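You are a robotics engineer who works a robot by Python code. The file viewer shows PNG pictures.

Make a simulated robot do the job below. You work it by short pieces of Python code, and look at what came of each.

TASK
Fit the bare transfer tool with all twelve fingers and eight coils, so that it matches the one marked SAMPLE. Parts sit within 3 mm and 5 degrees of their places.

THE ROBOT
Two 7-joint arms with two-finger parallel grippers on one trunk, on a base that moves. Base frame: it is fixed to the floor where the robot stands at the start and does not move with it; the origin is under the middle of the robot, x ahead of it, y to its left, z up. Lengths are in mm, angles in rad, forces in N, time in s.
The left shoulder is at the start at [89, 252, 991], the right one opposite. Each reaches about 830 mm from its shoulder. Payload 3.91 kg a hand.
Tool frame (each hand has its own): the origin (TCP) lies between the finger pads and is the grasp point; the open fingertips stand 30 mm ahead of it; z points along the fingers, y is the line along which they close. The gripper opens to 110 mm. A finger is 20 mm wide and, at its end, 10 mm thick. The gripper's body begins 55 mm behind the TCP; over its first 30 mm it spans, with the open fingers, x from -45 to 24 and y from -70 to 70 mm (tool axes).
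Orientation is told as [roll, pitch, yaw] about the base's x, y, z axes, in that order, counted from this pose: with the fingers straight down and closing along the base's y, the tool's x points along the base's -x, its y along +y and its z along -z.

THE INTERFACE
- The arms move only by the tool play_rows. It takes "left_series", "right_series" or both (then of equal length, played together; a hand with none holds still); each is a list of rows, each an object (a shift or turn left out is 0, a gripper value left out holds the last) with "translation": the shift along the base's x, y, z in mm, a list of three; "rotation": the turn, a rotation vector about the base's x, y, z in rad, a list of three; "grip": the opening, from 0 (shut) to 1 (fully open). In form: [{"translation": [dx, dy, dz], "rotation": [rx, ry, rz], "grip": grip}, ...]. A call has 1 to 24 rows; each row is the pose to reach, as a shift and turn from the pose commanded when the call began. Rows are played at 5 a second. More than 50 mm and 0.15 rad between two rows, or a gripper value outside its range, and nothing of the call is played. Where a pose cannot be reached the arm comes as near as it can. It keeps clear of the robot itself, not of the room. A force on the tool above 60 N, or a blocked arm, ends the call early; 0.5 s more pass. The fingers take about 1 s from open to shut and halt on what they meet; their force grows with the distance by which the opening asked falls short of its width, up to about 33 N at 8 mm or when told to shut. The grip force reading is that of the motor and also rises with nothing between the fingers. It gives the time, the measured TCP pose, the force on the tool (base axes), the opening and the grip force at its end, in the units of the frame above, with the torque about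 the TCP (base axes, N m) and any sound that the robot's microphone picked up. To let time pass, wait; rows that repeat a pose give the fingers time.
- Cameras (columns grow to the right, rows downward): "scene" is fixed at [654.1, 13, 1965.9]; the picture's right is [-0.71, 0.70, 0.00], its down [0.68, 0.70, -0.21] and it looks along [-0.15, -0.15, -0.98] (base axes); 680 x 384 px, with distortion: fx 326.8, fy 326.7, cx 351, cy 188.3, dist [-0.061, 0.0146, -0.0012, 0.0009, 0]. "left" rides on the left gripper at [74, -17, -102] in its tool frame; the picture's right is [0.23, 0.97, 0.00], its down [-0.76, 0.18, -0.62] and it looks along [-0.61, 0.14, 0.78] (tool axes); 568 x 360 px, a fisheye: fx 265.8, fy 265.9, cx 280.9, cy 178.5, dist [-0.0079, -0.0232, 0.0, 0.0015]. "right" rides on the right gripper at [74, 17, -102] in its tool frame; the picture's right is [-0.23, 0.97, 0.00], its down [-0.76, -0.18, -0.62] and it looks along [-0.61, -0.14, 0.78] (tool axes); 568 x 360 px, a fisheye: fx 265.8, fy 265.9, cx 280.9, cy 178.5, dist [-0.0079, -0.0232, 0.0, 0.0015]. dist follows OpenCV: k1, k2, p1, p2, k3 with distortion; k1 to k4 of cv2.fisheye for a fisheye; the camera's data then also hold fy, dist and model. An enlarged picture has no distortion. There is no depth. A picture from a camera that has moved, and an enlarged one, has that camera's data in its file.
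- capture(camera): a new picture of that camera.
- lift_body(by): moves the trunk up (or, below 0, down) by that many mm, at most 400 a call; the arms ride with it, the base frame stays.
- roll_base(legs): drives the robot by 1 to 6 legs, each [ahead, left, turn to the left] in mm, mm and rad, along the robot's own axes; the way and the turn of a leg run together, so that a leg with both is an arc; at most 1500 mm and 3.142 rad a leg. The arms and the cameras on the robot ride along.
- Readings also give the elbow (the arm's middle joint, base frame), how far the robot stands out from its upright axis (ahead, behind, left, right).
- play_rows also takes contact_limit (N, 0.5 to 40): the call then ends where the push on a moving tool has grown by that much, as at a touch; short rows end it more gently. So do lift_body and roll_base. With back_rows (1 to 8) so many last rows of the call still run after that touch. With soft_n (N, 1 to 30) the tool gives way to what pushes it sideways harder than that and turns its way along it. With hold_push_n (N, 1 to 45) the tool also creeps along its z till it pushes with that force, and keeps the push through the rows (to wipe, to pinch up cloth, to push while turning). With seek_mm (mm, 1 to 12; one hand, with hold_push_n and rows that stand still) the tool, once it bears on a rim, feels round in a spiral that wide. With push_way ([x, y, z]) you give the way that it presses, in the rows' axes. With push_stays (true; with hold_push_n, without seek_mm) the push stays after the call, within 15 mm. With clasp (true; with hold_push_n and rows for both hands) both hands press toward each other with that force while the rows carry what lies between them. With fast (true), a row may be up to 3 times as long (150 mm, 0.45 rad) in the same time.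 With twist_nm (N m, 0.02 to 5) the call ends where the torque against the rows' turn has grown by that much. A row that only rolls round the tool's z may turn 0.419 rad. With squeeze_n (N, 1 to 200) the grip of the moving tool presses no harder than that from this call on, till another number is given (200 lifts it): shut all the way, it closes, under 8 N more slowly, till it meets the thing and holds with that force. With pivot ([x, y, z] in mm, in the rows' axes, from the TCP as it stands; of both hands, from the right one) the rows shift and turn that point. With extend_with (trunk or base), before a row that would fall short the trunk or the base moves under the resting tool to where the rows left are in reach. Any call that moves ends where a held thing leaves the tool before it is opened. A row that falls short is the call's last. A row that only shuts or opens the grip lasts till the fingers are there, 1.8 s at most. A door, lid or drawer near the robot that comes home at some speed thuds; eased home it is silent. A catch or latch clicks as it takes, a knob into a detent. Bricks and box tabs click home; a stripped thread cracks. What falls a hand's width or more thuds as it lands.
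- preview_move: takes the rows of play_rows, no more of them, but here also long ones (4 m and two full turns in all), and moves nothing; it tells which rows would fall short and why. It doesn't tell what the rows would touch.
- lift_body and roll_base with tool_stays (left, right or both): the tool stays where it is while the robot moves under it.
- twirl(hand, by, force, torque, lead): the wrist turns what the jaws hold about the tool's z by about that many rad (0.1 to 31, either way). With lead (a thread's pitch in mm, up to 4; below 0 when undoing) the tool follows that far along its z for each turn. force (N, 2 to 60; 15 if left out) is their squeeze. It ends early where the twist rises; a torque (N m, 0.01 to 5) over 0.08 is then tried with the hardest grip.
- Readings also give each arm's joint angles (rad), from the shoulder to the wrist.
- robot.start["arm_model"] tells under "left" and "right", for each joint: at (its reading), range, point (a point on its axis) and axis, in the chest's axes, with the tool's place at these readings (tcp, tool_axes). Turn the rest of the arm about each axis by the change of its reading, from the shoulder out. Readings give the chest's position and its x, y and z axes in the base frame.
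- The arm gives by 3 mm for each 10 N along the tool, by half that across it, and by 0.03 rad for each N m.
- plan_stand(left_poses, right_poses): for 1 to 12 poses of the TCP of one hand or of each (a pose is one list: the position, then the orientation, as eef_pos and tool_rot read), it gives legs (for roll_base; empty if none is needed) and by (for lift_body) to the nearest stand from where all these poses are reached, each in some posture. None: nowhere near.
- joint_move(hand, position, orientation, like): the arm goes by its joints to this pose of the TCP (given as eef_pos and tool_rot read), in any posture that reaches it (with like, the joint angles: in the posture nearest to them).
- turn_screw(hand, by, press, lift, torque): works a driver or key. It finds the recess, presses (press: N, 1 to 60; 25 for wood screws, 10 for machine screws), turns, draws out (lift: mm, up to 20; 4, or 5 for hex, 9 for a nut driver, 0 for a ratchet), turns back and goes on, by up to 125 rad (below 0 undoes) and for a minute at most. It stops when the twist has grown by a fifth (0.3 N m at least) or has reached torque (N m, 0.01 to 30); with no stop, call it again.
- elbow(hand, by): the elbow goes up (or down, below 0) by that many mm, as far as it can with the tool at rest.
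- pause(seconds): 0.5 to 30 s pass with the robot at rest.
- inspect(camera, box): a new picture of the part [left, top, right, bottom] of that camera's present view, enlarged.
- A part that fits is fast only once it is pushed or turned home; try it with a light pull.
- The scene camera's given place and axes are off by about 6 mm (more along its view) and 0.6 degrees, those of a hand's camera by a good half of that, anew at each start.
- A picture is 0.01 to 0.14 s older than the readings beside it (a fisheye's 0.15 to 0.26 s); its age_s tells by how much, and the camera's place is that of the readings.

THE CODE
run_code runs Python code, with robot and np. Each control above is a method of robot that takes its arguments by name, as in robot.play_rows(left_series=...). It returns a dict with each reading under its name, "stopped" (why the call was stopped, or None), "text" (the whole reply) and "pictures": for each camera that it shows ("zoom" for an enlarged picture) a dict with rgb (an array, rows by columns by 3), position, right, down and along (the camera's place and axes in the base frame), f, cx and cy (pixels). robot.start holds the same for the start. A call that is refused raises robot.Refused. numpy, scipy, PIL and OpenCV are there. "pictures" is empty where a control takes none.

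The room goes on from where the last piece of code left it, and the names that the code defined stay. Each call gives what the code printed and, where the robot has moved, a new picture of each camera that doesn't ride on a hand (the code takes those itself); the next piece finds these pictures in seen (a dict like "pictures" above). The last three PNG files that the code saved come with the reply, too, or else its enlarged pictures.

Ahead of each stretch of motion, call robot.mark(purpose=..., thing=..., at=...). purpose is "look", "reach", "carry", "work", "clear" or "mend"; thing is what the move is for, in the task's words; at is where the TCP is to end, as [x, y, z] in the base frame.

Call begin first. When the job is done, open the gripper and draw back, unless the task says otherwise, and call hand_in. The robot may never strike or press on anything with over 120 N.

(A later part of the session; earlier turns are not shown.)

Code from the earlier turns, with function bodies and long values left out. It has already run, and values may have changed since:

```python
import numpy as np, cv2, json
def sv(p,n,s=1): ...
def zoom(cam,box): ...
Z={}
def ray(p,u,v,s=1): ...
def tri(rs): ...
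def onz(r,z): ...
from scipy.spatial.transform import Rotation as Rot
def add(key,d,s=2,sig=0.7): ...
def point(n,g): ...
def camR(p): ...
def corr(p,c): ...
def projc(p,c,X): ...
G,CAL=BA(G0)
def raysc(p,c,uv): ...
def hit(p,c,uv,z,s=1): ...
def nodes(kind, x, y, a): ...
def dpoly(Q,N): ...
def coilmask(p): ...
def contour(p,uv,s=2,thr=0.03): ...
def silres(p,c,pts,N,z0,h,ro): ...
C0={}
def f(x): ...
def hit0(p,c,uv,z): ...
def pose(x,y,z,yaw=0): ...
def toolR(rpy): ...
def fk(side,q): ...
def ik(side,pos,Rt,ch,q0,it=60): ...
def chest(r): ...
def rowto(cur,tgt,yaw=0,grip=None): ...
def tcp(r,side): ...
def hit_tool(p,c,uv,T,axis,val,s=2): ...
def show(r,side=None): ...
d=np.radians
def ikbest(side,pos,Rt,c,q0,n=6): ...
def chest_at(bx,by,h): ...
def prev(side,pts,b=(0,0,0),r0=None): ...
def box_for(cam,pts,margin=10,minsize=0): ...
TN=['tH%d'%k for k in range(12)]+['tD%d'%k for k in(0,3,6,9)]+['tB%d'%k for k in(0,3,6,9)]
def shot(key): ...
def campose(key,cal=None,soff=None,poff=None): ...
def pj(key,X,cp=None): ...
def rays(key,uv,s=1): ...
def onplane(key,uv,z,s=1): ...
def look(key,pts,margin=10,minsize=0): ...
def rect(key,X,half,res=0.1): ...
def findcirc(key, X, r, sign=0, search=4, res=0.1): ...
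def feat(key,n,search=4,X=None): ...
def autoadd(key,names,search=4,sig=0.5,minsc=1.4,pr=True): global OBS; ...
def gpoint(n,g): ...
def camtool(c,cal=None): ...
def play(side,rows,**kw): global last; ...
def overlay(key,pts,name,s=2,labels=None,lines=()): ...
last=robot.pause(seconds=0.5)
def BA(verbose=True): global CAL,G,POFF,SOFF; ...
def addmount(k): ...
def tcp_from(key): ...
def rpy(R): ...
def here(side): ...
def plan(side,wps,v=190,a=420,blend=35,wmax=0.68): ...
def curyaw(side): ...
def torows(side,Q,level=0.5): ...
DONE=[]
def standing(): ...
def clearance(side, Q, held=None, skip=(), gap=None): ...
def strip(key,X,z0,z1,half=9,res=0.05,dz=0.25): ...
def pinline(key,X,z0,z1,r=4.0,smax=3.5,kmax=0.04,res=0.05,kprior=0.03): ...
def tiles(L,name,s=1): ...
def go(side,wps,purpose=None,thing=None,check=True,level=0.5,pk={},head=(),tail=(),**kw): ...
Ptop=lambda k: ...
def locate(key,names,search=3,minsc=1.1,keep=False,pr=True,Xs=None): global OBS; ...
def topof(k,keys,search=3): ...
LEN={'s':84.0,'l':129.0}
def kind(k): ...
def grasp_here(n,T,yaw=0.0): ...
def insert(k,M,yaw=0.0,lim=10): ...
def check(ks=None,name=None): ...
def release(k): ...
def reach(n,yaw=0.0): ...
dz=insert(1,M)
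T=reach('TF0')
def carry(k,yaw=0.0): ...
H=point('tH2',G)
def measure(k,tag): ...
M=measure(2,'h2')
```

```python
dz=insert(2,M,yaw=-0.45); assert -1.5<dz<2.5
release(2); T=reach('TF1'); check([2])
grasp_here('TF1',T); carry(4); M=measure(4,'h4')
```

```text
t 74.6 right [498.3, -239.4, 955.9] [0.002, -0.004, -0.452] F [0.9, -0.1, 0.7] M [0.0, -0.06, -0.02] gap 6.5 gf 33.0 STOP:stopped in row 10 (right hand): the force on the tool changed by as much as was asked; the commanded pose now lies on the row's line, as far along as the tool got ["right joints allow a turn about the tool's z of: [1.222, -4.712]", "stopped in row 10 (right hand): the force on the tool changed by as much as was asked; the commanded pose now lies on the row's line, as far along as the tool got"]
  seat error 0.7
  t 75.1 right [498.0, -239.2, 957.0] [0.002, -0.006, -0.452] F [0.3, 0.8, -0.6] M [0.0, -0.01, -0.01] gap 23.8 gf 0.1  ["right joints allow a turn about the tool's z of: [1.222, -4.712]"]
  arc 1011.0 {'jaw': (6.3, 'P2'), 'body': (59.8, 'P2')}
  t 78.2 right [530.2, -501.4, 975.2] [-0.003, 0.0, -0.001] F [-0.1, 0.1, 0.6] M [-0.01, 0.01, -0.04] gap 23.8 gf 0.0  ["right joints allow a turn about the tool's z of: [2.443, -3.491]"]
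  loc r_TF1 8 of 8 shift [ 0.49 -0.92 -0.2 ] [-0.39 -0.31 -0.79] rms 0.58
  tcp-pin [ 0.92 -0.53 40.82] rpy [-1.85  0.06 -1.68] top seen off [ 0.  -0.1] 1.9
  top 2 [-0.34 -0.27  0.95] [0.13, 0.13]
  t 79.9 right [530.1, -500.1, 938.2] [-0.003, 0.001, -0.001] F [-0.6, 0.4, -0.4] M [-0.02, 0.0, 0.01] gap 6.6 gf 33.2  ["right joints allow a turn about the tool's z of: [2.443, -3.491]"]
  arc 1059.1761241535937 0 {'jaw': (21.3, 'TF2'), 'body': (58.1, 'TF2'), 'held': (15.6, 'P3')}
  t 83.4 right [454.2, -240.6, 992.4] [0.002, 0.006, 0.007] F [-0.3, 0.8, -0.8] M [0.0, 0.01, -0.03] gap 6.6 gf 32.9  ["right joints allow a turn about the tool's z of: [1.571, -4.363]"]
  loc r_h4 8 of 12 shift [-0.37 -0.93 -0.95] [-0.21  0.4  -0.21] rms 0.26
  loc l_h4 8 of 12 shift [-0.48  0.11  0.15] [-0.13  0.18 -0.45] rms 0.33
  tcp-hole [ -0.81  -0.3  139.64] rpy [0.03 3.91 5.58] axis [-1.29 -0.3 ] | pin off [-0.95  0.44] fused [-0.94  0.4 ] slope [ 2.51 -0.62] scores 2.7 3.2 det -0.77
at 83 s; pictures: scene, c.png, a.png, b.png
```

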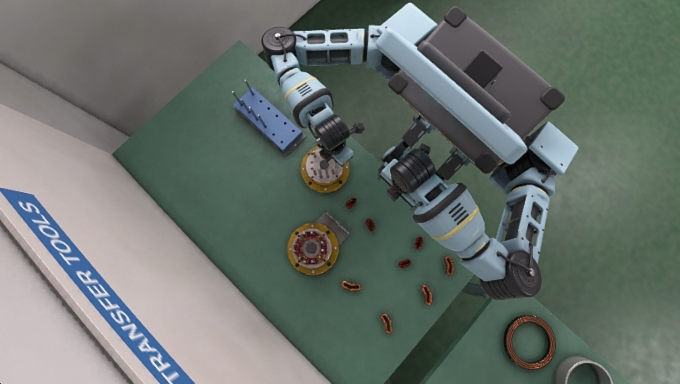

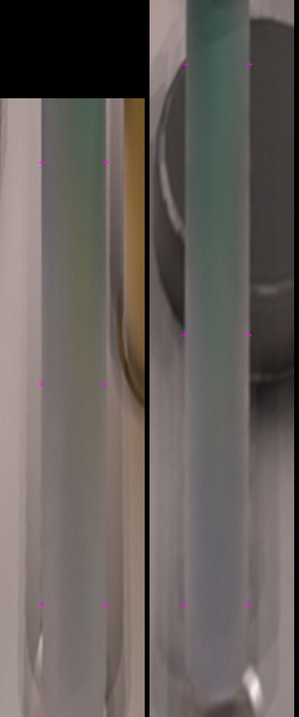

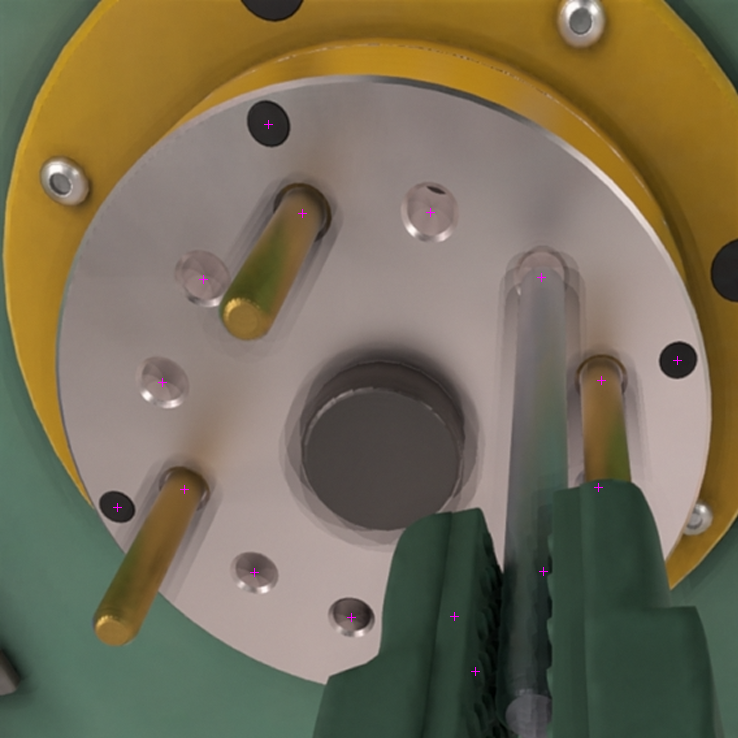

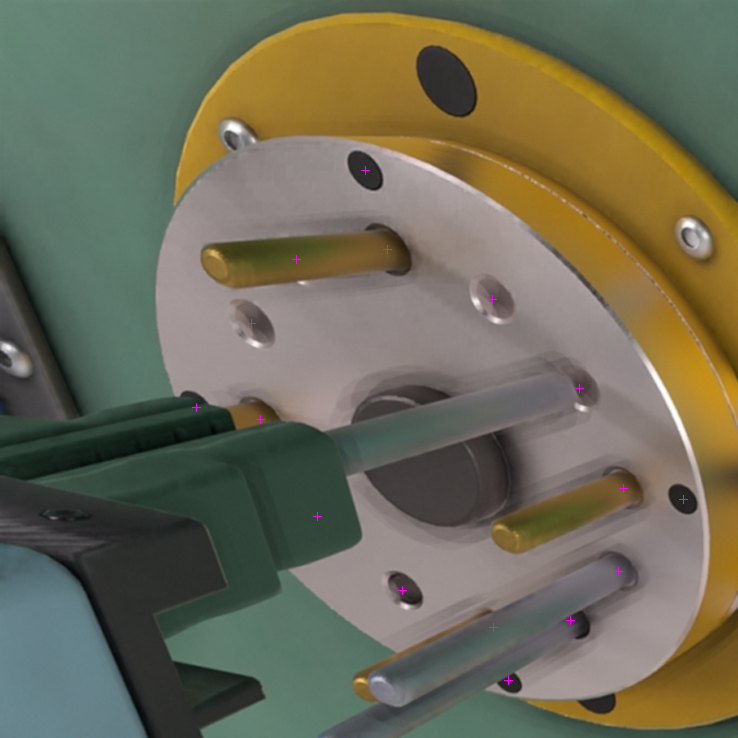

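```python
dz=insert(4,M); assert -1.5<dz<2.5
release(4); T=reach('TF2'); check([4])
grasp_here('TF2',T); carry(5,yaw=0.55); M=measure(5,'h5')
H=point('tH5',G); print(clearance('right',np.array([[H[0],H[1],951,0.55,.22]])))
```

```text
t 86.4 right [456.6, -241.8, 954.7] [-0.001, 0.005, -0.004] F [0.5, -0.5, -0.1] M [0.01, 0.04, 0.0] gap 6.6 gf 33.2 STOP:stopped in row 10 (right hand): the force on the tool changed by as much as was asked; the commanded pose now lies on the row's line, as far along as the tool got ["right joints allow a turn about the tool's z of: [1.571, -4.363]", "stopped in row 10 (right hand): the force on the tool changed by as much as was asked; the commanded pose now lies on the row's line, as far along as the tool got"]
  seat error -0.5
  t 86.9 right [456.6, -241.8, 954.6] [-0.001, 0.005, -0.004] F [-0.2, 0.1, 1.1] M [0.01, 0.01, 0.02] gap 23.5 gf 0.1  ["right joints allow a turn about the tool's z of: [1.571, -4.363]"]
  arc 1008.6 {'jaw': (6.6, 'P4'), 'body': (57.4, 'P4')}
  t 90.0 right [532.0, -543.8, 978.2] [0.0, 0.0, -0.001] F [1.0, 0.1, 0.2] M [-0.01, 0.0, 0.02] gap 23.5 gf 0.1  ["right joints allow a turn about the tool's z of: [2.618, -3.316]"]
  loc r_TF2 10 of 10 shift [-0.48 -1.12 -0.29] [-0.57  0.2  -1.11] rms 0.61
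  tcp-pin [ 0.19 -0.09 42.28] rpy [-1.03  0.15 -1.71] top seen off [-0.4  0.1] 1.9
  top 4 [0.01 0.02 0.43] [0.11, 0.11]
  t 91.7 right [532.2, -545.0, 937.4] [-0.002, 0.002, 0.006] F [1.0, 0.4, 0.8] M [-0.04, -0.02, 0.02] gap 7.0 gf 33.2  ["right joints allow a turn about the tool's z of: [2.618, -3.316]"]
  arc 1069.1761241535937 0 {'jaw': (13.8, 'P4'), 'body': (57.7, 'TF3'), 'held': (12.6, 'P6')}
  t 95.6 right [439.9, -256.7, 993.0] [0.002, 0.001, 0.547] F [0.0, -1.4, -0.9] M [0.01, -0.02, -0.03] gap 7.0 gf 33.0  ["right joints allow a turn about the tool's z of: [2.094, -3.84]"]
  loc r_h5 8 of 11 shift [ 0.37 -1.01 -0.5 ] [-0.24 -0.09 -0.11] rms 0.22
  loc l_h5 8 of 11 shift [-0.31  0.09  0.21] [-0.09  0.1  -0.21] rms 0.27
  tcp-hole [  0.88   0.68 140.61] rpy [  1.06   1.59 545.78] axis [0.64 0.69] | pin off [0.67 1.5 ] fused [0.67 1.45] slope [0. 0.] scores 2.5 3.3 det -1.00
{'jaw': (8.1, 'P4'), 'body': (53.8, 'P4')}
at 96 s; pictures: scene, c.png, a.png, b.png
```

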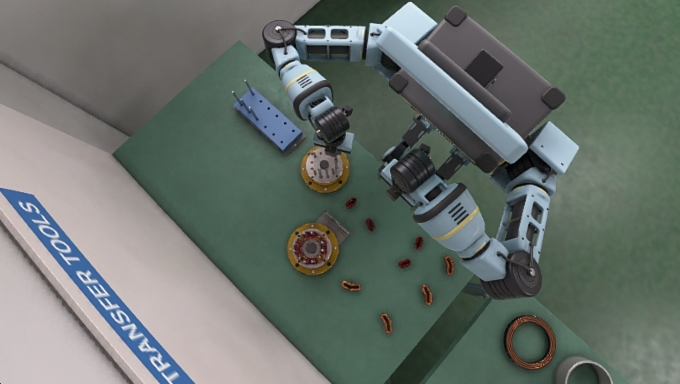

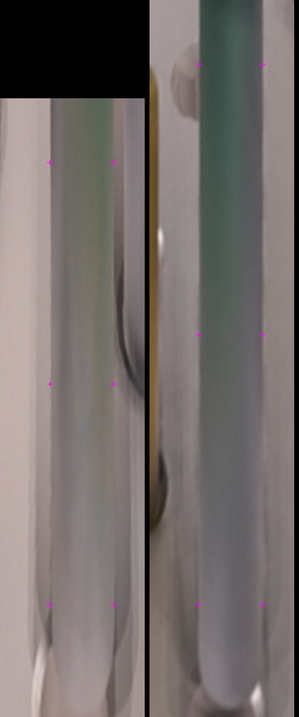

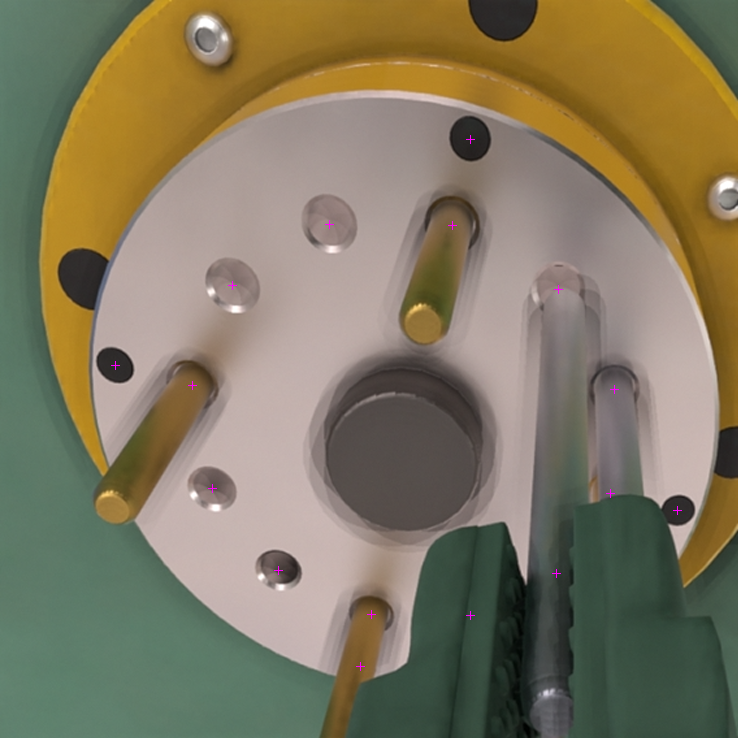

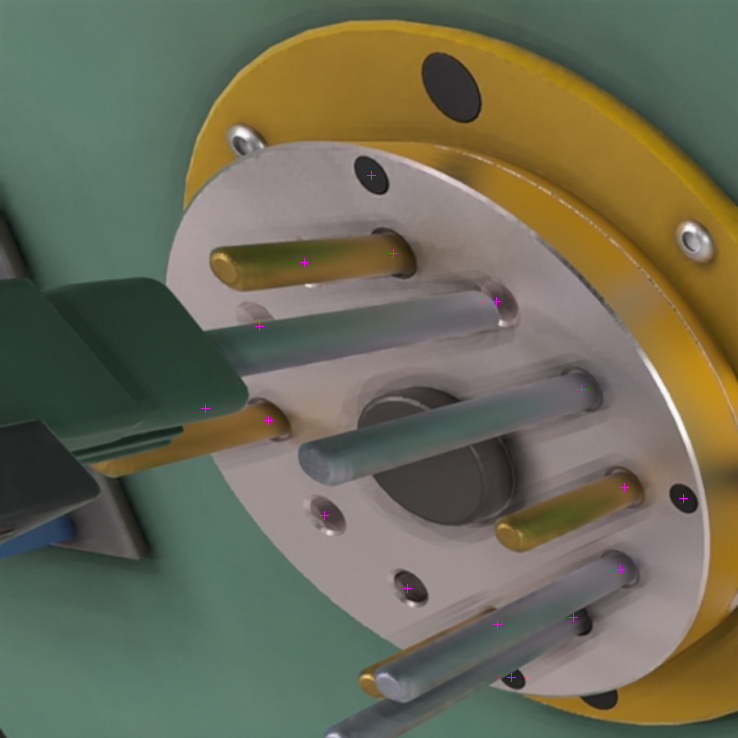

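```python
dz=insert(5,M,yaw=0.55); assert -1.5<dz<2.5
release(5); T=reach('TF3'); check([5])
grasp_here('TF3',T); carry(11); M=measure(11,'h11')
```

```text
t 98.3 right [438.5, -257.9, 955.4] [0.0, 0.001, 0.547] F [0.4, 0.2, 0.3] M [-0.02, -0.04, -0.01] gap 7.0 gf 33.3 STOP:stopped in row 10 (right hand): the force on the tool changed by as much as was asked; the commanded pose now lies on the row's line, as far along as the tool got ["right joints allow a turn about the tool's z of: [2.094, -3.84]", "stopped in row 10 (right hand): the force on the tool changed by as much as was asked; the commanded pose now lies on the row's line, as far along as the tool got"]
  seat error 0.2
  t 98.9 right [438.4, -258.5, 955.8] [0.002, 0.0, 0.556] F [-0.5, 0.4, -0.2] M [-0.02, -0.03, -0.01] gap 23.7 gf 0.0  ["right joints allow a turn about the tool's z of: [2.094, -3.84]"]
  arc 1009.8 {'jaw': (7.8, 'P5'), 'body': (58.6, 'P5')}
  t 102.4 right [534.9, -589.7, 977.4] [-0.002, 0.001, 0.001] F [-0.6, -0.4, -0.4] M [0.0, 0.0, -0.01] gap 23.7 gf 0.0  ["right joints allow a turn about the tool's z of: [2.618, -3.142]"]
  loc r_TF3 10 of 10 shift [ 0.28 -0.62 -0.41] [-0.47 -0.1  -1.03] rms 0.65
  tcp-pin [ 0.09 -0.69 41.56] rpy [-3.13  2.52 -0.6 ] top seen off [-0.3  0.1] 2.1
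  top 5 [-0.47  0.1   0.96] [0.36, 0.36]
  t 104.1 right [535.1, -588.0, 937.3] [0.002, -0.001, -0.006] F [0.3, 0.2, 0.5] M [-0.07, -0.02, 0.02] gap 6.7 gf 33.3  ["right joints allow a turn about the tool's z of: [2.618, -3.142]"]
  arc 1029.1761241535937 0 {'jaw': (21.3, 'TF4'), 'body': (57.7, 'TF4'), 'held': (15.9, 'P0')}
  t 107.4 right [520.5, -298.9, 993.6] [0.0, -0.001, 0.005] F [-0.7, 0.2, -0.3] M [-0.02, 0.01, 0.01] gap 6.7 gf 32.9  ["right joints allow a turn about the tool's z of: [1.745, -4.014]"]
  loc r_h11 7 of 10 shift [-0.04 -1.49  0.47] [-0.62 -0.07 -0.41] rms 0.26
  loc l_h11 6 of 10 shift [-0.47  0.3   0.11] [ 0.13  0.3  -0.16] rms 0.22
  tcp-hole [  0.07   0.12 140.5 ] rpy [ 0.34 -1.84  2.97] axis [0.3  0.17] | pin off [-0.18  1.13] fused [-0.05  1.02] slope [ 4.3  -3.18] scores 3.1 1.7 det -0.69
at 107 s; pictures: scene, c.png, a.png, b.png
```

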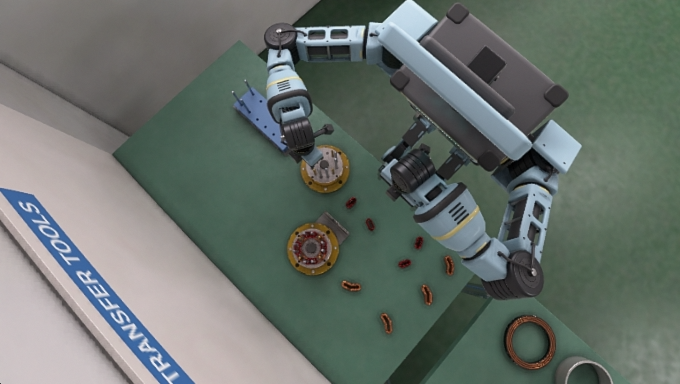

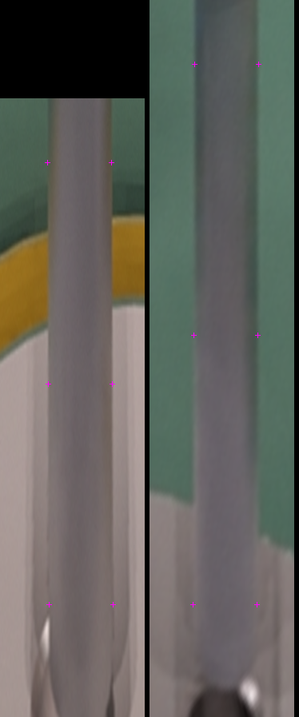

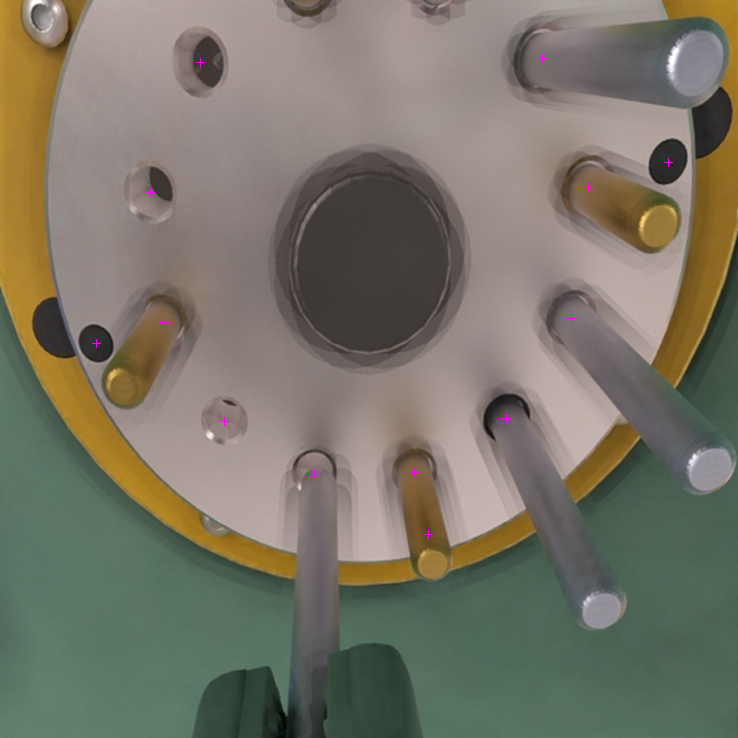

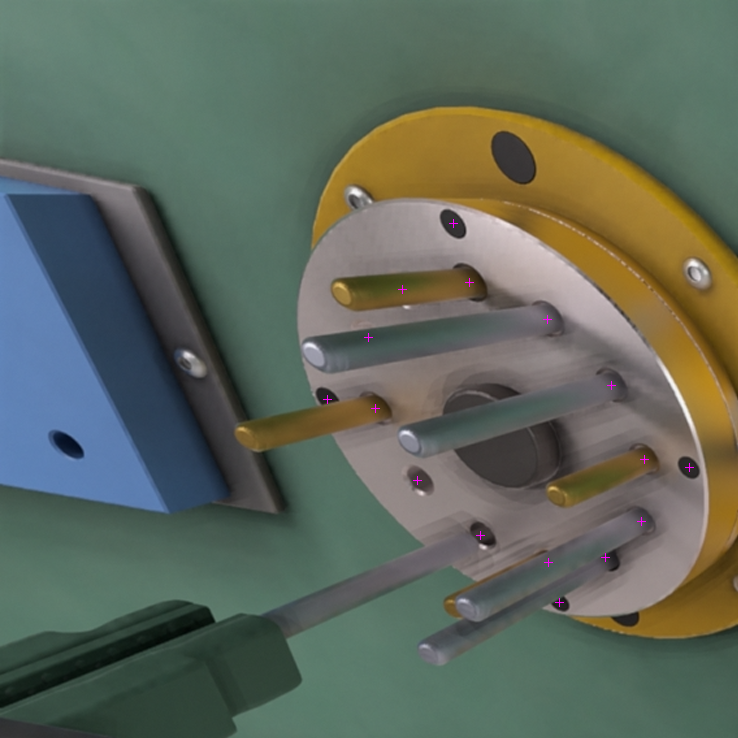

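```python
dz=insert(11,M); assert -1.5<dz<2.5
release(11); T=reach('TF4'); check([11])
grasp_here('TF4',T); carry(10,yaw=0.55); M=measure(10,'h10')
H=point('tH10',G); print(clearance('right',np.array([[H[0],H[1],951,0.55,.22]])))
```

```text
t 109.7 right [519.0, -299.5, 956.7] [0.0, -0.003, 0.005] F [0.2, -0.9, 8.5] M [-0.08, 0.07, 0.01] gap 6.7 gf 33.0  ["right joints allow a turn about the tool's z of: [1.92, -4.014]"]
  seat error 1.5
  t 110.6 right [518.9, -300.6, 956.3] [0.002, 0.0, 0.005] F [-0.2, 0.3, -1.0] M [-0.02, 0.01, -0.02] gap 24.0 gf 0.0  ["right joints allow a turn about the tool's z of: [1.92, -4.014]"]
  arc 1013.3 {'jaw': (6.8, 'P11'), 'body': (56.1, 'P11')}
  t 114.0 right [536.9, -630.8, 975.4] [0.0, -0.003, -0.005] F [-0.2, -0.1, -0.2] M [-0.02, 0.01, -0.04] gap 24.0 gf 0.1  ["right joints allow a turn about the tool's z of: [2.793, -2.967]"]
  loc r_TF4 8 of 8 shift [ 0.79 -0.3  -0.67] [-0.36 -0.24 -0.65] rms 0.89
  tcp-pin [ 0.64 -0.18 40.26] rpy [-0.04 -1.72 -5.52] top seen off [-0.6  0.1] 2.1
  top 11 [-0.05 -0.11  0.97] [0.26, 0.26]
  t 115.8 right [536.1, -633.2, 937.6] [0.0, -0.001, -0.005] F [0.0, 0.0, -0.2] M [0.01, 0.01, -0.01] gap 6.9 gf 32.8  ["right joints allow a turn about the tool's z of: [2.793, -2.967]"]
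  arc 1029.1761241535937 0 {'jaw': (13.8, 'P11'), 'body': (57.8, 'TF5'), 'held': (14.8, 'P9')}
  t 119.3 right [504.5, -314.5, 992.6] [-0.001, 0.001, 0.556] F [-0.1, 0.4, -0.9] M [-0.02, -0.01, -0.03] gap 6.9 gf 33.4  ["right joints allow a turn about the tool's z of: [2.443, -3.491]"]
  loc r_h10 8 of 9 shift [-0.57 -0.78 -0.27] [-0.47  0.52 -0.78] rms 0.38
  loc l_h10 5 of 9 shift [-0.41  0.3   0.15] [ 0.07  0.28 -0.17] rms 0.29
  tcp-hole [  0.76   1.71 139.71] rpy [ -0.8    0.93 555.53] axis [0.71 1.56] | pin off [0.59 2.41] fused [0.61 2.36] slope [1.96 0.56] scores 3.2 1.2 det -0.98
{'jaw': (7.9, 'P11'), 'body': (53.8, 'P11')}
at 119 s; pictures: scene, c.png, a.png, b.png
```

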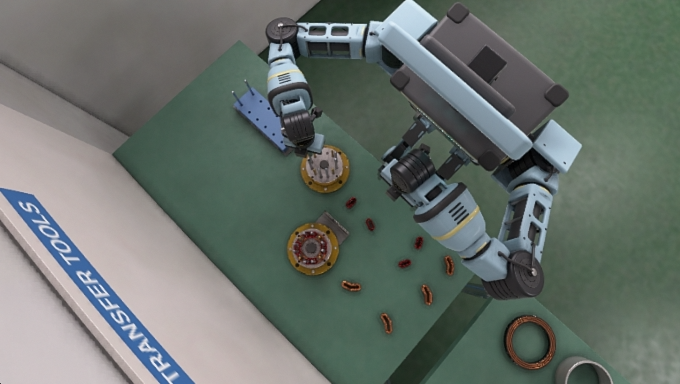

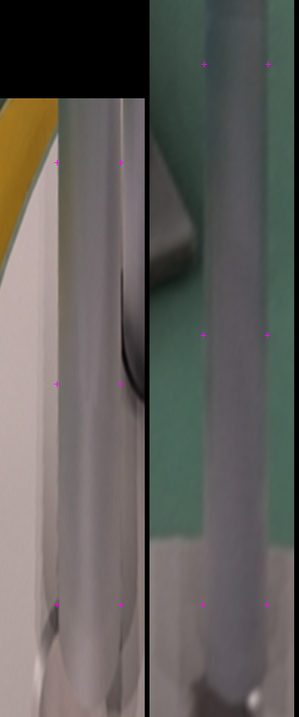

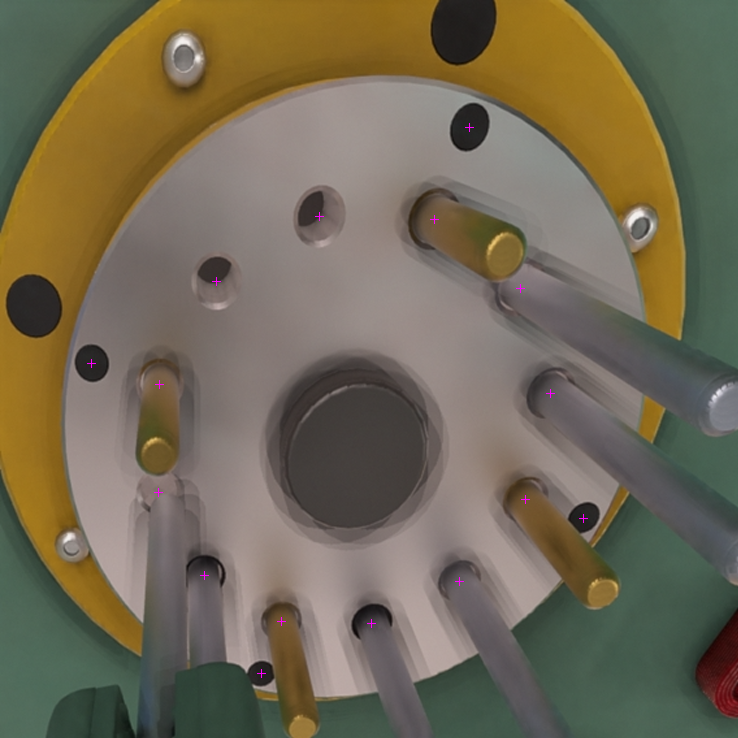

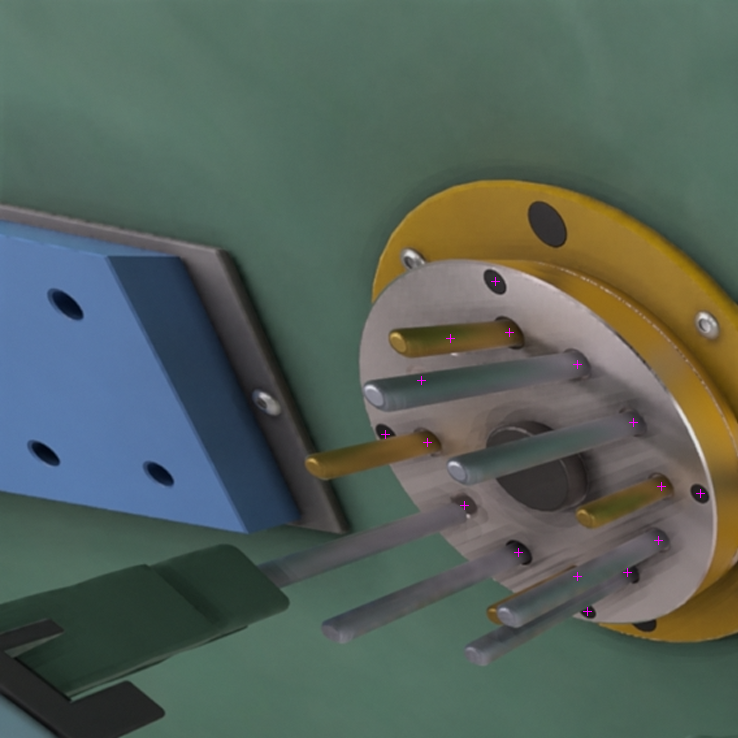

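```python
dz=insert(10,M,yaw=0.55); assert -1.5<dz<2.5
release(10); T=reach('TF5'); check([10])
grasp_here('TF5',T); carry(8); M=measure(8,'h8')
```

```text
t 122.2 right [503.3, -317.1, 955.5] [0.0, 0.0, 0.546] F [0.2, 1.0, 1.1] M [0.04, 0.08, 0.01] gap 6.9 gf 32.9 STOP:stopped in row 10 (right hand): the force on the tool changed by as much as was asked; the commanded pose now lies on the row's line, as far along as the tool got ["right joints allow a turn about the tool's z of: [2.443, -3.491]", "stopped in row 10 (right hand): the force on the tool changed by as much as was asked; the commanded pose now lies on the row's line, as far along as the tool got"]
  seat error 0.3
  t 122.7 right [503.3, -317.1, 955.4] [0.002, 0.0, 0.546] F [-0.7, 0.0, 0.2] M [0.03, 0.0, -0.05] gap 23.7 gf 0.0  ["right joints allow a turn about the tool's z of: [2.443, -3.491]"]
  arc 1009.4 {'jaw': (7.5, 'P10'), 'body': (58.2, 'P10')}
  t 126.4 right [539.5, -677.4, 977.3] [0.003, -0.002, 0.0] F [0.0, -0.2, -0.7] M [0.0, -0.01, -0.02] gap 23.7 gf 0.1  ["right joints allow a turn about the tool's z of: [2.967, -2.793]"]
  loc r_TF5 6 of 6 shift [-0.17 -0.92 -0.08] [-0.38  0.18 -1.34] rms 1.55
  tcp-pin [ 0.63 -1.81 41.79] rpy [ 3.4  -1.8   1.33] top seen off [-0.6  0.2] 2.1
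  top 10 [-0.08 -0.05  0.78] [0.26, 0.26]
  t 128.1 right [537.8, -676.7, 938.1] [0.002, 0.002, 0.0] F [0.3, 0.8, -0.5] M [0.01, 0.01, 0.02] gap 6.7 gf 33.1  ["right joints allow a turn about the tool's z of: [2.967, -2.967]"]
  arc 1029.1761241535937 0 {'jaw': (32.9, 'P10'), 'body': (66.2, 'TN5'), 'held': (13.6, 'P9')}
  t 131.6 right [458.9, -317.4, 993.8] [0.002, 0.002, 0.0] F [0.4, 0.2, 0.7] M [-0.05, -0.01, 0.01] gap 6.7 gf 32.8  ["right joints allow a turn about the tool's z of: [1.745, -4.189]"]
  loc r_h8 7 of 8 shift [ 0.17 -1.37  0.5 ] [-0.53 -0.22 -0.51] rms 0.35
  loc l_h8 6 of 8 shift [-0.4   0.22 -0.01] [ 0.14  0.23 -0.25] rms 0.33
  tcp-hole [  0.79   0.8  139.42] rpy [0.12 2.94 0.88] axis [0.43 0.81] | pin off [1.3  1.77] fused [1.27 1.73] slope [ 5.54 -3.6 ] scores 3.2 2.3 det -0.82
at 132 s; pictures: scene, c.png, a.png, b.png
```

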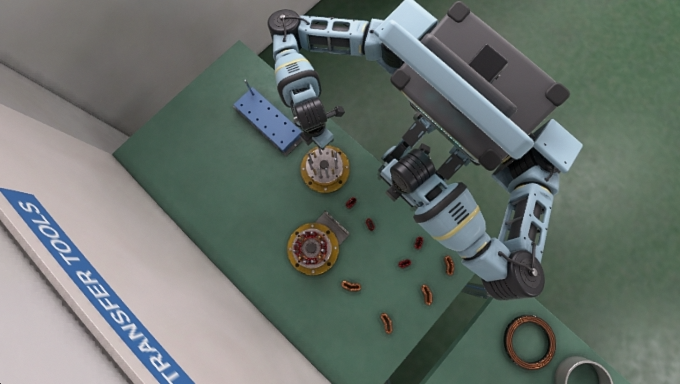

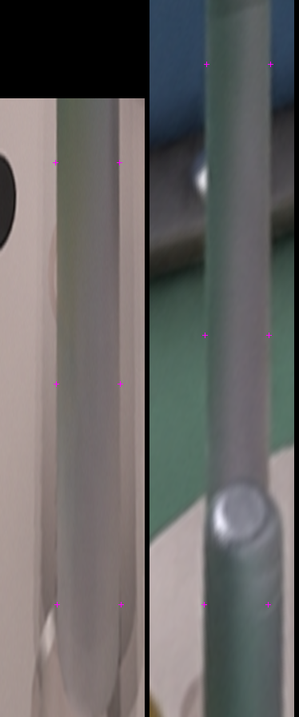

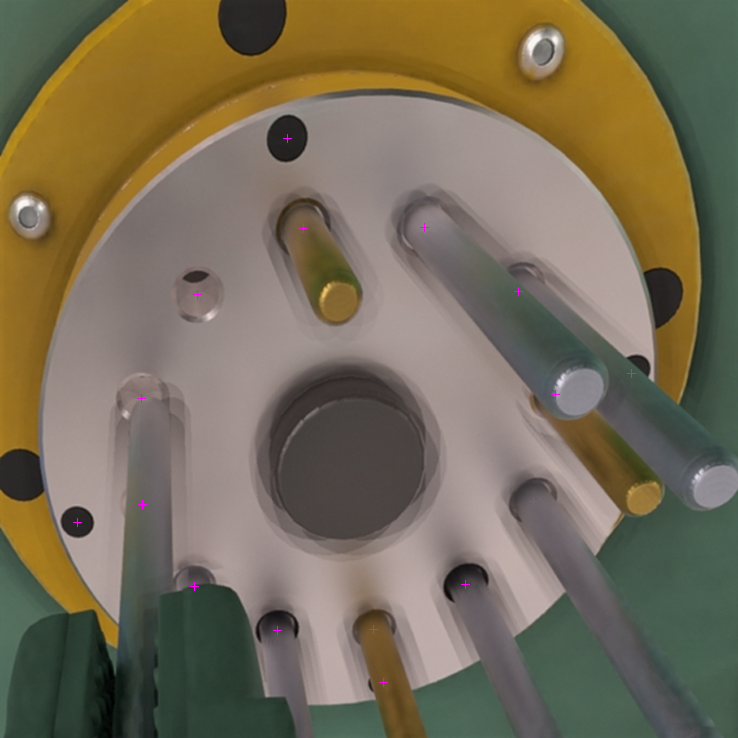

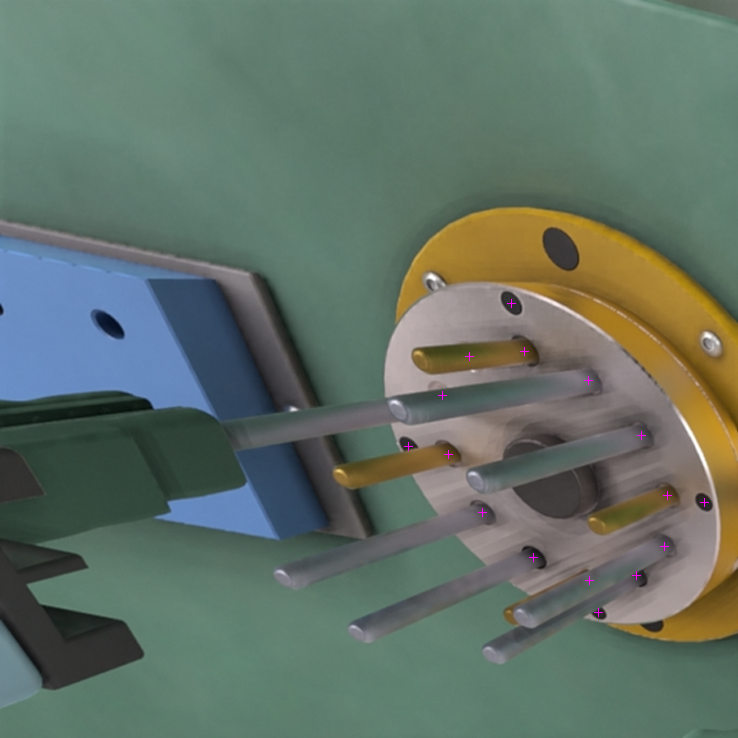

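```python
dz=insert(8,M); assert -1.5<dz<2.5
release(8); T=reach('TN5'); check([8])
grasp_here('TN5',T); carry(7,yaw=-0.45); M=measure(7,'h7')
H=point('tH7',G); print(clearance('right',np.array([[H[0],H[1],951,-0.45,.22]])))
```

```text
t 134.4 right [457.4, -318.6, 956.1] [-0.004, -0.003, -0.001] F [-0.6, 0.2, 1.7] M [0.07, 0.01, 0.0] gap 6.7 gf 33.0 STOP:stopped in row 10 (right hand): the force on the tool changed by as much as was asked; the commanded pose now lies on the row's line, as far along as the tool got ["right joints allow a turn about the tool's z of: [1.745, -4.189]", "stopped in row 10 (right hand): the force on the tool changed by as much as was asked; the commanded pose now lies on the row's line, as far along as the tool got"]
  seat error 0.9
  t 134.9 right [457.4, -318.5, 956.1] [-0.004, -0.003, -0.001] F [0.2, -0.2, 1.0] M [0.0, 0.0, 0.01] gap 23.9 gf 0.1  ["right joints allow a turn about the tool's z of: [1.745, -4.189]"]
  arc 1010.1 {'jaw': (7.9, 'P8'), 'body': (58.9, 'P8')}
  t 138.5 right [479.3, -679.5, 978.1] [-0.004, -0.003, -0.001] F [0.9, 0.3, -0.4] M [-0.05, 0.01, 0.03] gap 23.9 gf 0.2  ["right joints allow a turn about the tool's z of: [2.967, -2.967]"]
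  loc r_TN5 6 of 6 shift [-0.27 -1.38 -0.91] [-0.6   0.21  0.44] rms 0.73
  tcp-pin [ 0.76 -1.28 41.78] rpy [-3.77 -3.23 -0.73] top seen off [-0.5  0.1] 2.0
  top 8 [ 0.12 -0.36  0.77] [0.16, 0.16]
  t 140.4 right [477.0, -678.6, 938.4] [0.0, 0.002, 0.002] F [-0.2, 0.0, -0.2] M [-0.06, 0.04, -0.03] gap 6.7 gf 32.5  ["right joints allow a turn about the tool's z of: [2.967, -2.967]"]
  arc 1029.1761241535937 22 {'jaw': (13.8, 'P8'), 'body': (95.9, 'P1'), 'held': (14.3, 'P8')}
  t 144.3 right [441.4, -302.6, 991.7] [0.0, -0.002, -0.448] F [-0.7, -0.2, -0.2] M [0.0, 0.01, -0.02] gap 6.7 gf 33.1  ["right joints allow a turn about the tool's z of: [1.222, -4.712]"]
  loc r_h7 5 of 7 shift [ 0.3   0.23 -0.06] [ 0.27 -0.17 -0.8 ] rms 0.30
  loc l_h7 5 of 7 shift [-0.46  0.35  0.11] [ 0.12  0.28 -0.21] rms 0.28
  tcp-hole [ -0.02   0.16 139.22] rpy [  -3.13    0.06 -448.04] axis [-0.19 -0.18] | pin off [1.19 0.16] fused [1.08 0.25] slope [ 2.88 -2.47] scores 2.1 2.6 det -0.53
{'jaw': (8.5, 'P8'), 'body': (53.8, 'P8')}
at 144 s; pictures: scene, c.png, a.png, b.png
```

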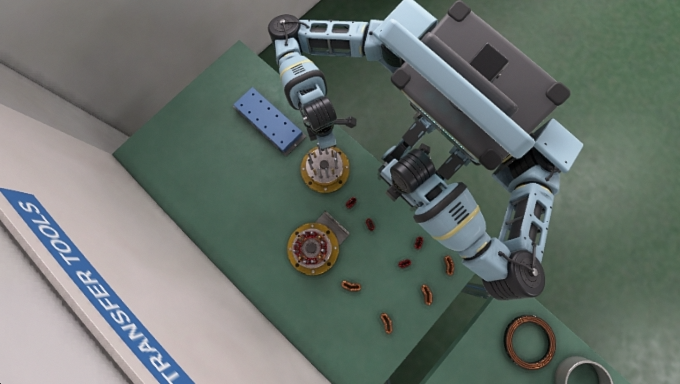

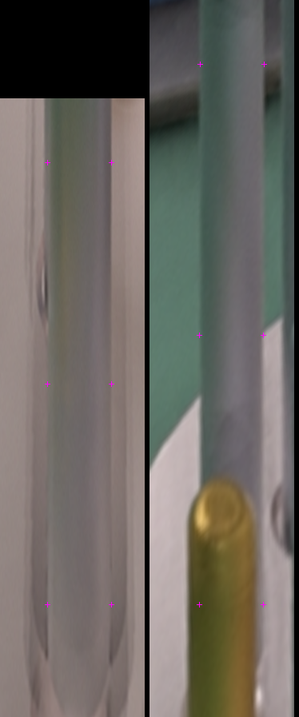

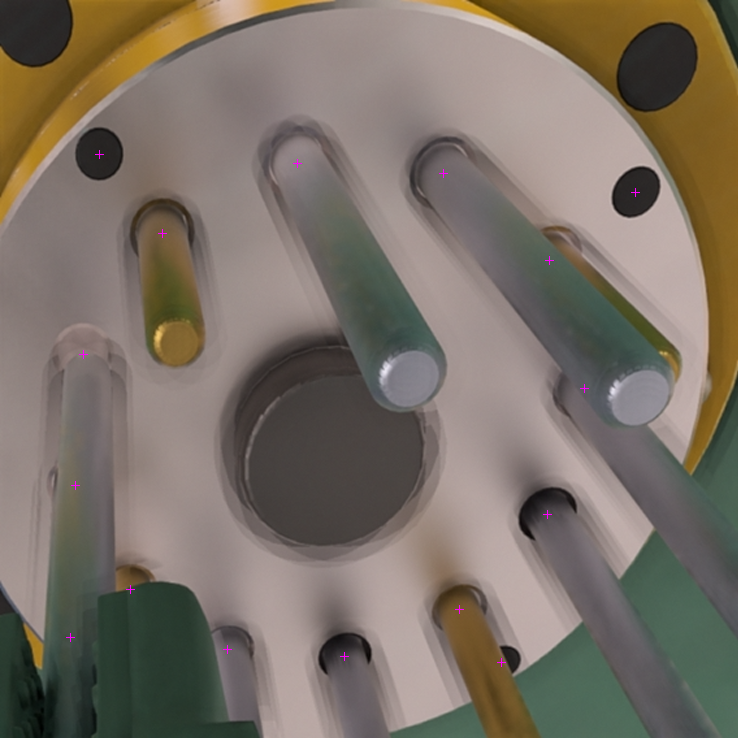

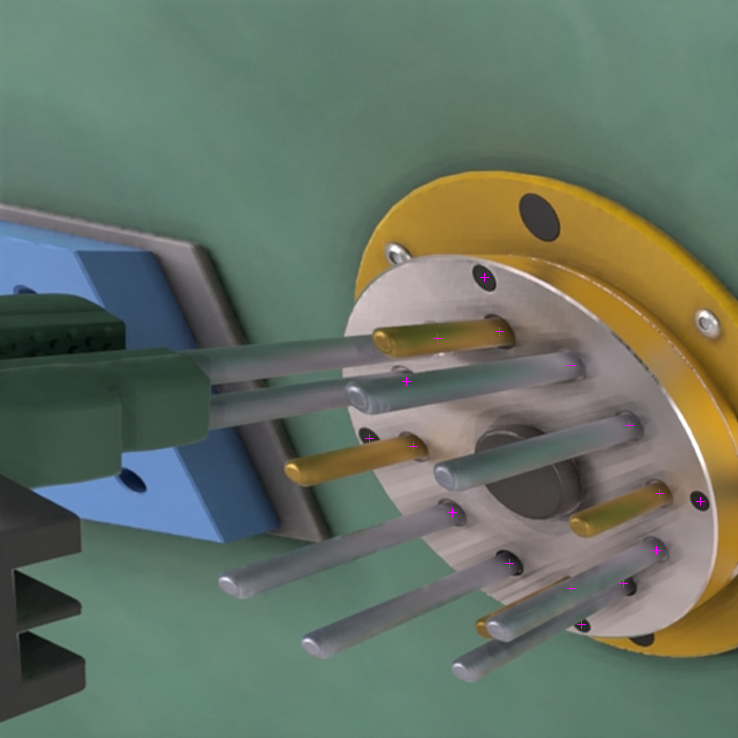

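```python
dz=insert(7,M,yaw=-0.45); assert -1.5<dz<2.5
release(7)
# where would the right camera see the tool well from a resting place?
def seen_from(side,pos,yaw,X):
    ot,Rt=camtool(side[0]); Rw=toolR([0,0,yaw]); o=np.array(pos)+Rw@ot; q=(np.array(X)-o)@(Rw@Rt)
    uv=cv2.fisheye.distortPoints((q[:,:2]/q[:,2:])[None],np.eye(3),np.array([-0.0079,-0.0232,0,0.0015]))[0]*265.8+[280.9,178.5]
    return uv.round(),o.round()
C=np.array([G['tx'],G['ty'],G['ztop']])
PT=[C,C+[0,0,120],C+[45,0,120],C+[-45,0,120],C+[0,45,120],C+[0,-45,120],C+[-60,0,0]]
for pos,yaw in [((480,-560,1050),0),((500,-540,1060),0.2),((480,-520,1080),0.3),((520,-520,1060),0.3),((500,-480,1060),0.3)]:
    uv,o=seen_from('right',pos,yaw,PT); print(pos,yaw,o,uv.tolist())
```

```text
t 146.6 right [441.0, -302.7, 956.4] [0.0, -0.003, -0.448] F [0.0, 0.0, 8.1] M [-0.06, 0.07, 0.0] gap 6.7 gf 32.6  ["right joints allow a turn about the tool's z of: [1.222, -4.712]"]
  seat error 1.2
  t 147.6 right [441.1, -302.8, 956.4] [0.0, -0.002, -0.448] F [0.1, 0.0, -0.2] M [0.01, 0.03, 0.01] gap 23.8 gf 0.0  ["right joints allow a turn about the tool's z of: [1.222, -4.712]"]
(480, -560, 1050) 0 [ 406. -541. 1148.] [[486.0, 49.0], [546.0, 83.0], [540.0, 120.0], [549.0, 43.0], [563.0, 84.0], [525.0, 82.0], [484.0, 7.0]]
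(500, -540, 1060) 0.2 [ 424. -536. 1158.] [[471.0, 68.0], [527.0, 106.0], [516.0, 142.0], [536.0, 68.0], [545.0, 112.0], [504.0, 100.0], [476.0, 29.0]]
(480, -520, 1080) 0.3 [ 404. -523. 1178.] [[447.0, 90.0], [496.0, 131.0], [481.0, 163.0], [509.0, 95.0], [516.0, 137.0], [470.0, 124.0], [457.0, 52.0]]
(520, -520, 1060) 0.3 [ 444. -523. 1158.] [[461.0, 69.0], [518.0, 108.0], [504.0, 144.0], [530.0, 70.0], [537.0, 116.0], [494.0, 97.0], [470.0, 30.0]]
(500, -480, 1060) 0.3 [ 424. -483. 1158.] [[436.0, 76.0], [491.0, 117.0], [475.0, 155.0], [504.0, 75.0], [515.0, 125.0], [460.0, 108.0], [446.0, 34.0]]
at 148 s; pictures: scene
```

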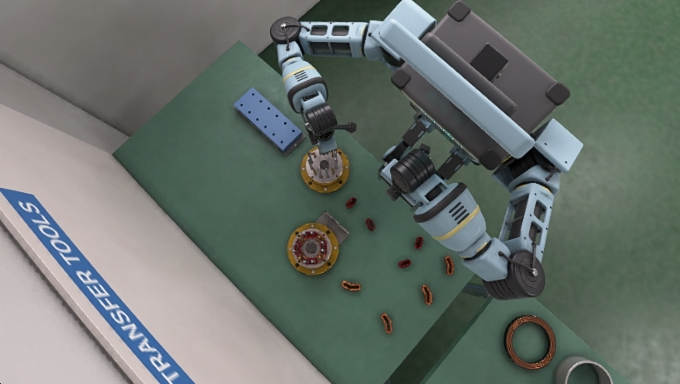

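```python
p=here('right')[0]
go('right',[(p[0],p[1],1030,-0.45,.22),(490,-450,1060,0.35,.22)],'clear','transfer tool with its twelve fingers',pk=dict(blend=30,v=170),tail=[None]*3)
free=['tD0','tD3','tD6','tD9','tB0','tB3','tB6','tB9']
allp=[point(n,G) for n in TN[:16]]+[Ptop(k) for k in range(12)]
look('r_all',allp,6); locate('r_all',free); look('l_all',allp,6); locate('l_all',free); look('s_all',allp,4)
for k in range(12): print(k,*topof(k,['r_all','l_all','s_all']),'|',topof(k,['r_all','s_all'])[0])
overlay('r_all',[Ptop(k) for k in range(12)],'a.png',s=1.5); sv(Z['s_all'],'b.png',1.5)
```

```text
t 150.7 right [490.3, -451.7, 1058.3] [0.005, 0.001, 0.347] F [0.2, -0.4, -1.0] M [-0.01, -0.05, -0.02] gap 23.8 gf 0.1  ["right joints allow a turn about the tool's z of: [2.618, -3.316]"]
  loc r_all 5 of 8 shift [ 1.53  0.22 -0.03] [ 0.03 -0.71 -0.01] rms 0.29
  loc l_all 5 of 8 shift [-0.25  0.18  0.08] [ 0.04  0.15 -0.15] rms 0.20
0 [-0.22  0.61 -1.15] [0.76, 1.27, 1.31] | [-0.32 -0.18  0.78]
1 [-0.02  0.06  0.9 ] [0.16, 0.29, 0.16] | [0.12 0.15 0.95]
2 [-0.31 -0.27  1.05] [0.1, 0.23, 0.17] | [-0.2  -0.2   1.09]
3 [0.14 0.03 0.63] [0.23, 0.35, 0.18] | [0.31 0.01 0.86]
4 [0.1  0.13 0.84] [0.12, 0.19, 0.2] | [0.19 0.08 1.01]
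5 [-0.38  0.08  1.02] [0.1, 0.35, 0.3] | [-0.21  0.19  0.98]
6 [-0.23 -0.38  0.38] [0.2, 0.26, 0.34] | [-0.26 -0.19 -0.09]
7 [-0.06 -0.22  0.53] [0.22, 0.2, 0.24] | [-0.1 -0.1  0.2]
8 [ 0.07 -0.26  0.03] [0.18, 0.15, 0.13] | [-0.   -0.32  0.1 ]
9 [-0.4   0.09  0.35] [0.19, 0.18, 0.13] | [-0.45  0.14  0.05]
10 [0.12 0.15 0.35] [0.24, 0.31, 0.22] | [0.19 0.06 0.76]
11 [ 0.03 -0.12  0.64] [0.24, 0.35, 0.17] | [ 0.18 -0.1   0.88]
at 151 s; pictures: scene, a.png, b.png
```

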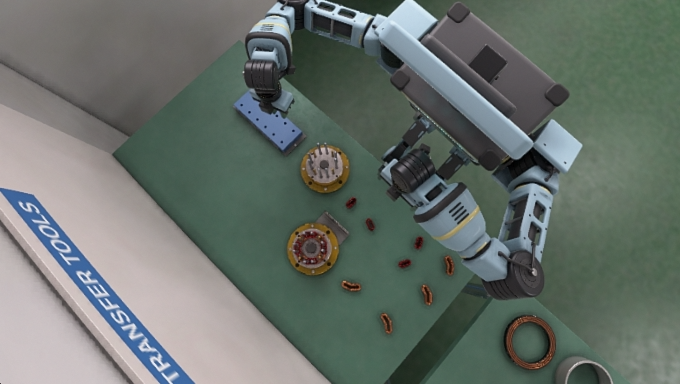

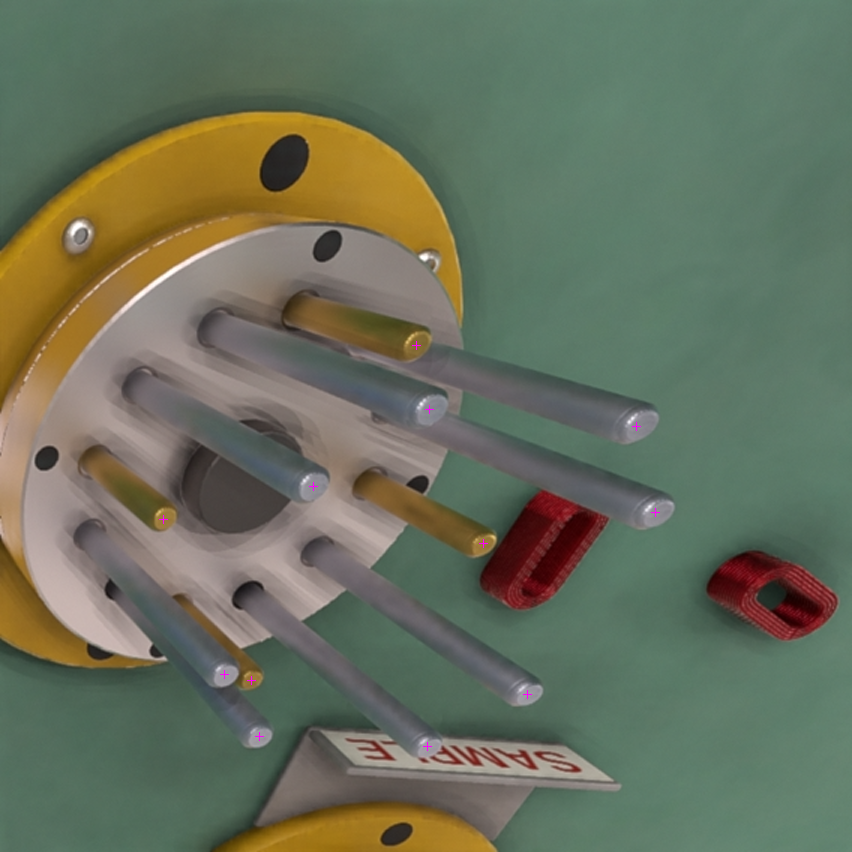

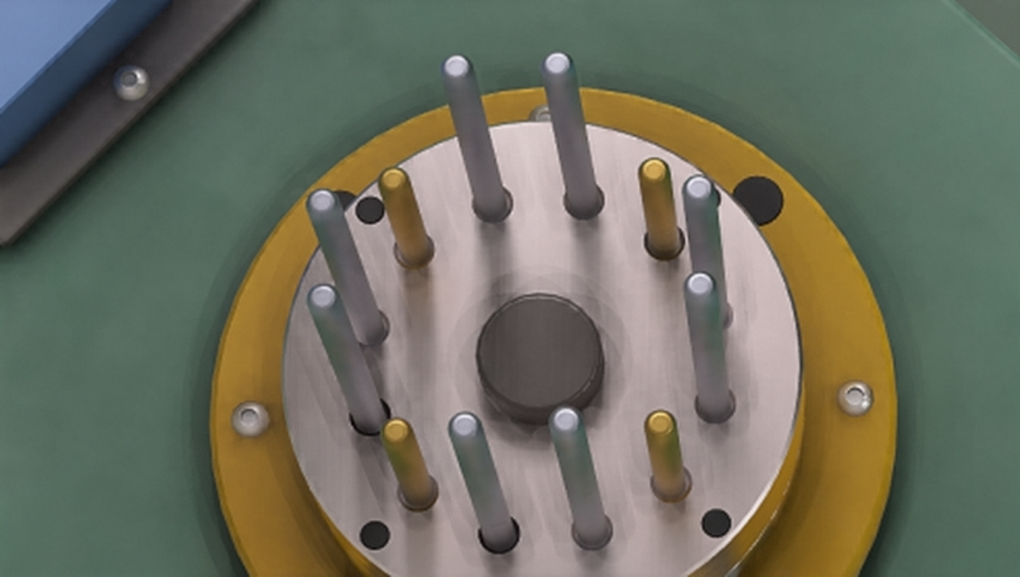

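```python
th=np.degrees(G['tth'])
def hp(k): return point('tH%d'%k,G)
def seq(c,yc,tgt,yt): return [(c[0],c[1],930,d(yc)),(c[0],c[1],835,d(yc)),(c[0],c[1],1000,d(yc)),(tgt[0],tgt[1],1010,d(yt)),(tgt[0],tgt[1],895,d(yt)),(tgt[0],tgt[1],1010,d(yt))]
S1=seq(C0['O0'],124,hp(0),93)+seq(C0['O1'],64,hp(3),3)
S2=seq(C0['O2'],58,hp(6),93)+seq(C0['O3'],52,hp(9),183)
for b in [(0,-130,0),(0,-160,0),(25,-130,0),(25,-160,0),(-20,-130,-0.15),(0,-100,-0.2),(20,-90,-0.25),(0,-70,-0.3)]:
    # offsets from the present stand
    base=np.array([69.,-60.]); cur=np.array(last['left_eef_pos']); Rz=Rot.from_euler('z',-b[2]).as_matrix(); out=[]
    for S in(S1,S2):
        rows=[dict(translation=list(map(float,Rz@(np.array(p[:3])-[base[0]+b[0],base[1]+b[1],0])+[base[0],base[1],0]-cur)),rotation=[0,0,float(p[3]-b[2])]) for p in S]
        out.append(robot.preview_move(left_series=rows)['text'][:150])
    print(b,*out,sep='\n    ')
```

```text
(0, -130, 0)
    every row is in reach
    every row is in reach
(0, -160, 0)
    every row is in reach
    every row is in reach
(25, -130, 0)
    every row is in reach
    every row is in reach
(25, -160, 0)
    every row is in reach
    every row is in reach
(-20, -130, -0.15)
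    every row is in reach
    every row is in reach
(0, -100, -0.2)
    every row is in reach
    left hand would fall short: row 7, 8 (row 7: joint 4 at its end (1 is at the shoulder); short by 271.0 mm and 0.349 rad; another posture of the arm re
(20, -90, -0.25)
    every row is in reach
    left hand would fall short: row 7, 8, 9, 10 (row 7: joint 4 at its end (1 is at the shoulder); short by 337.0 mm and 0.436 rad; another posture of the
(0, -70, -0.3)
    every row is in reach
    left hand would fall short: row 7, 8, 9, 10 (row 7: joint 4 at its end (1 is at the shoulder); short by 311.0 mm and 0.384 rad; another posture of the
at 151 s; pictures: scene
```

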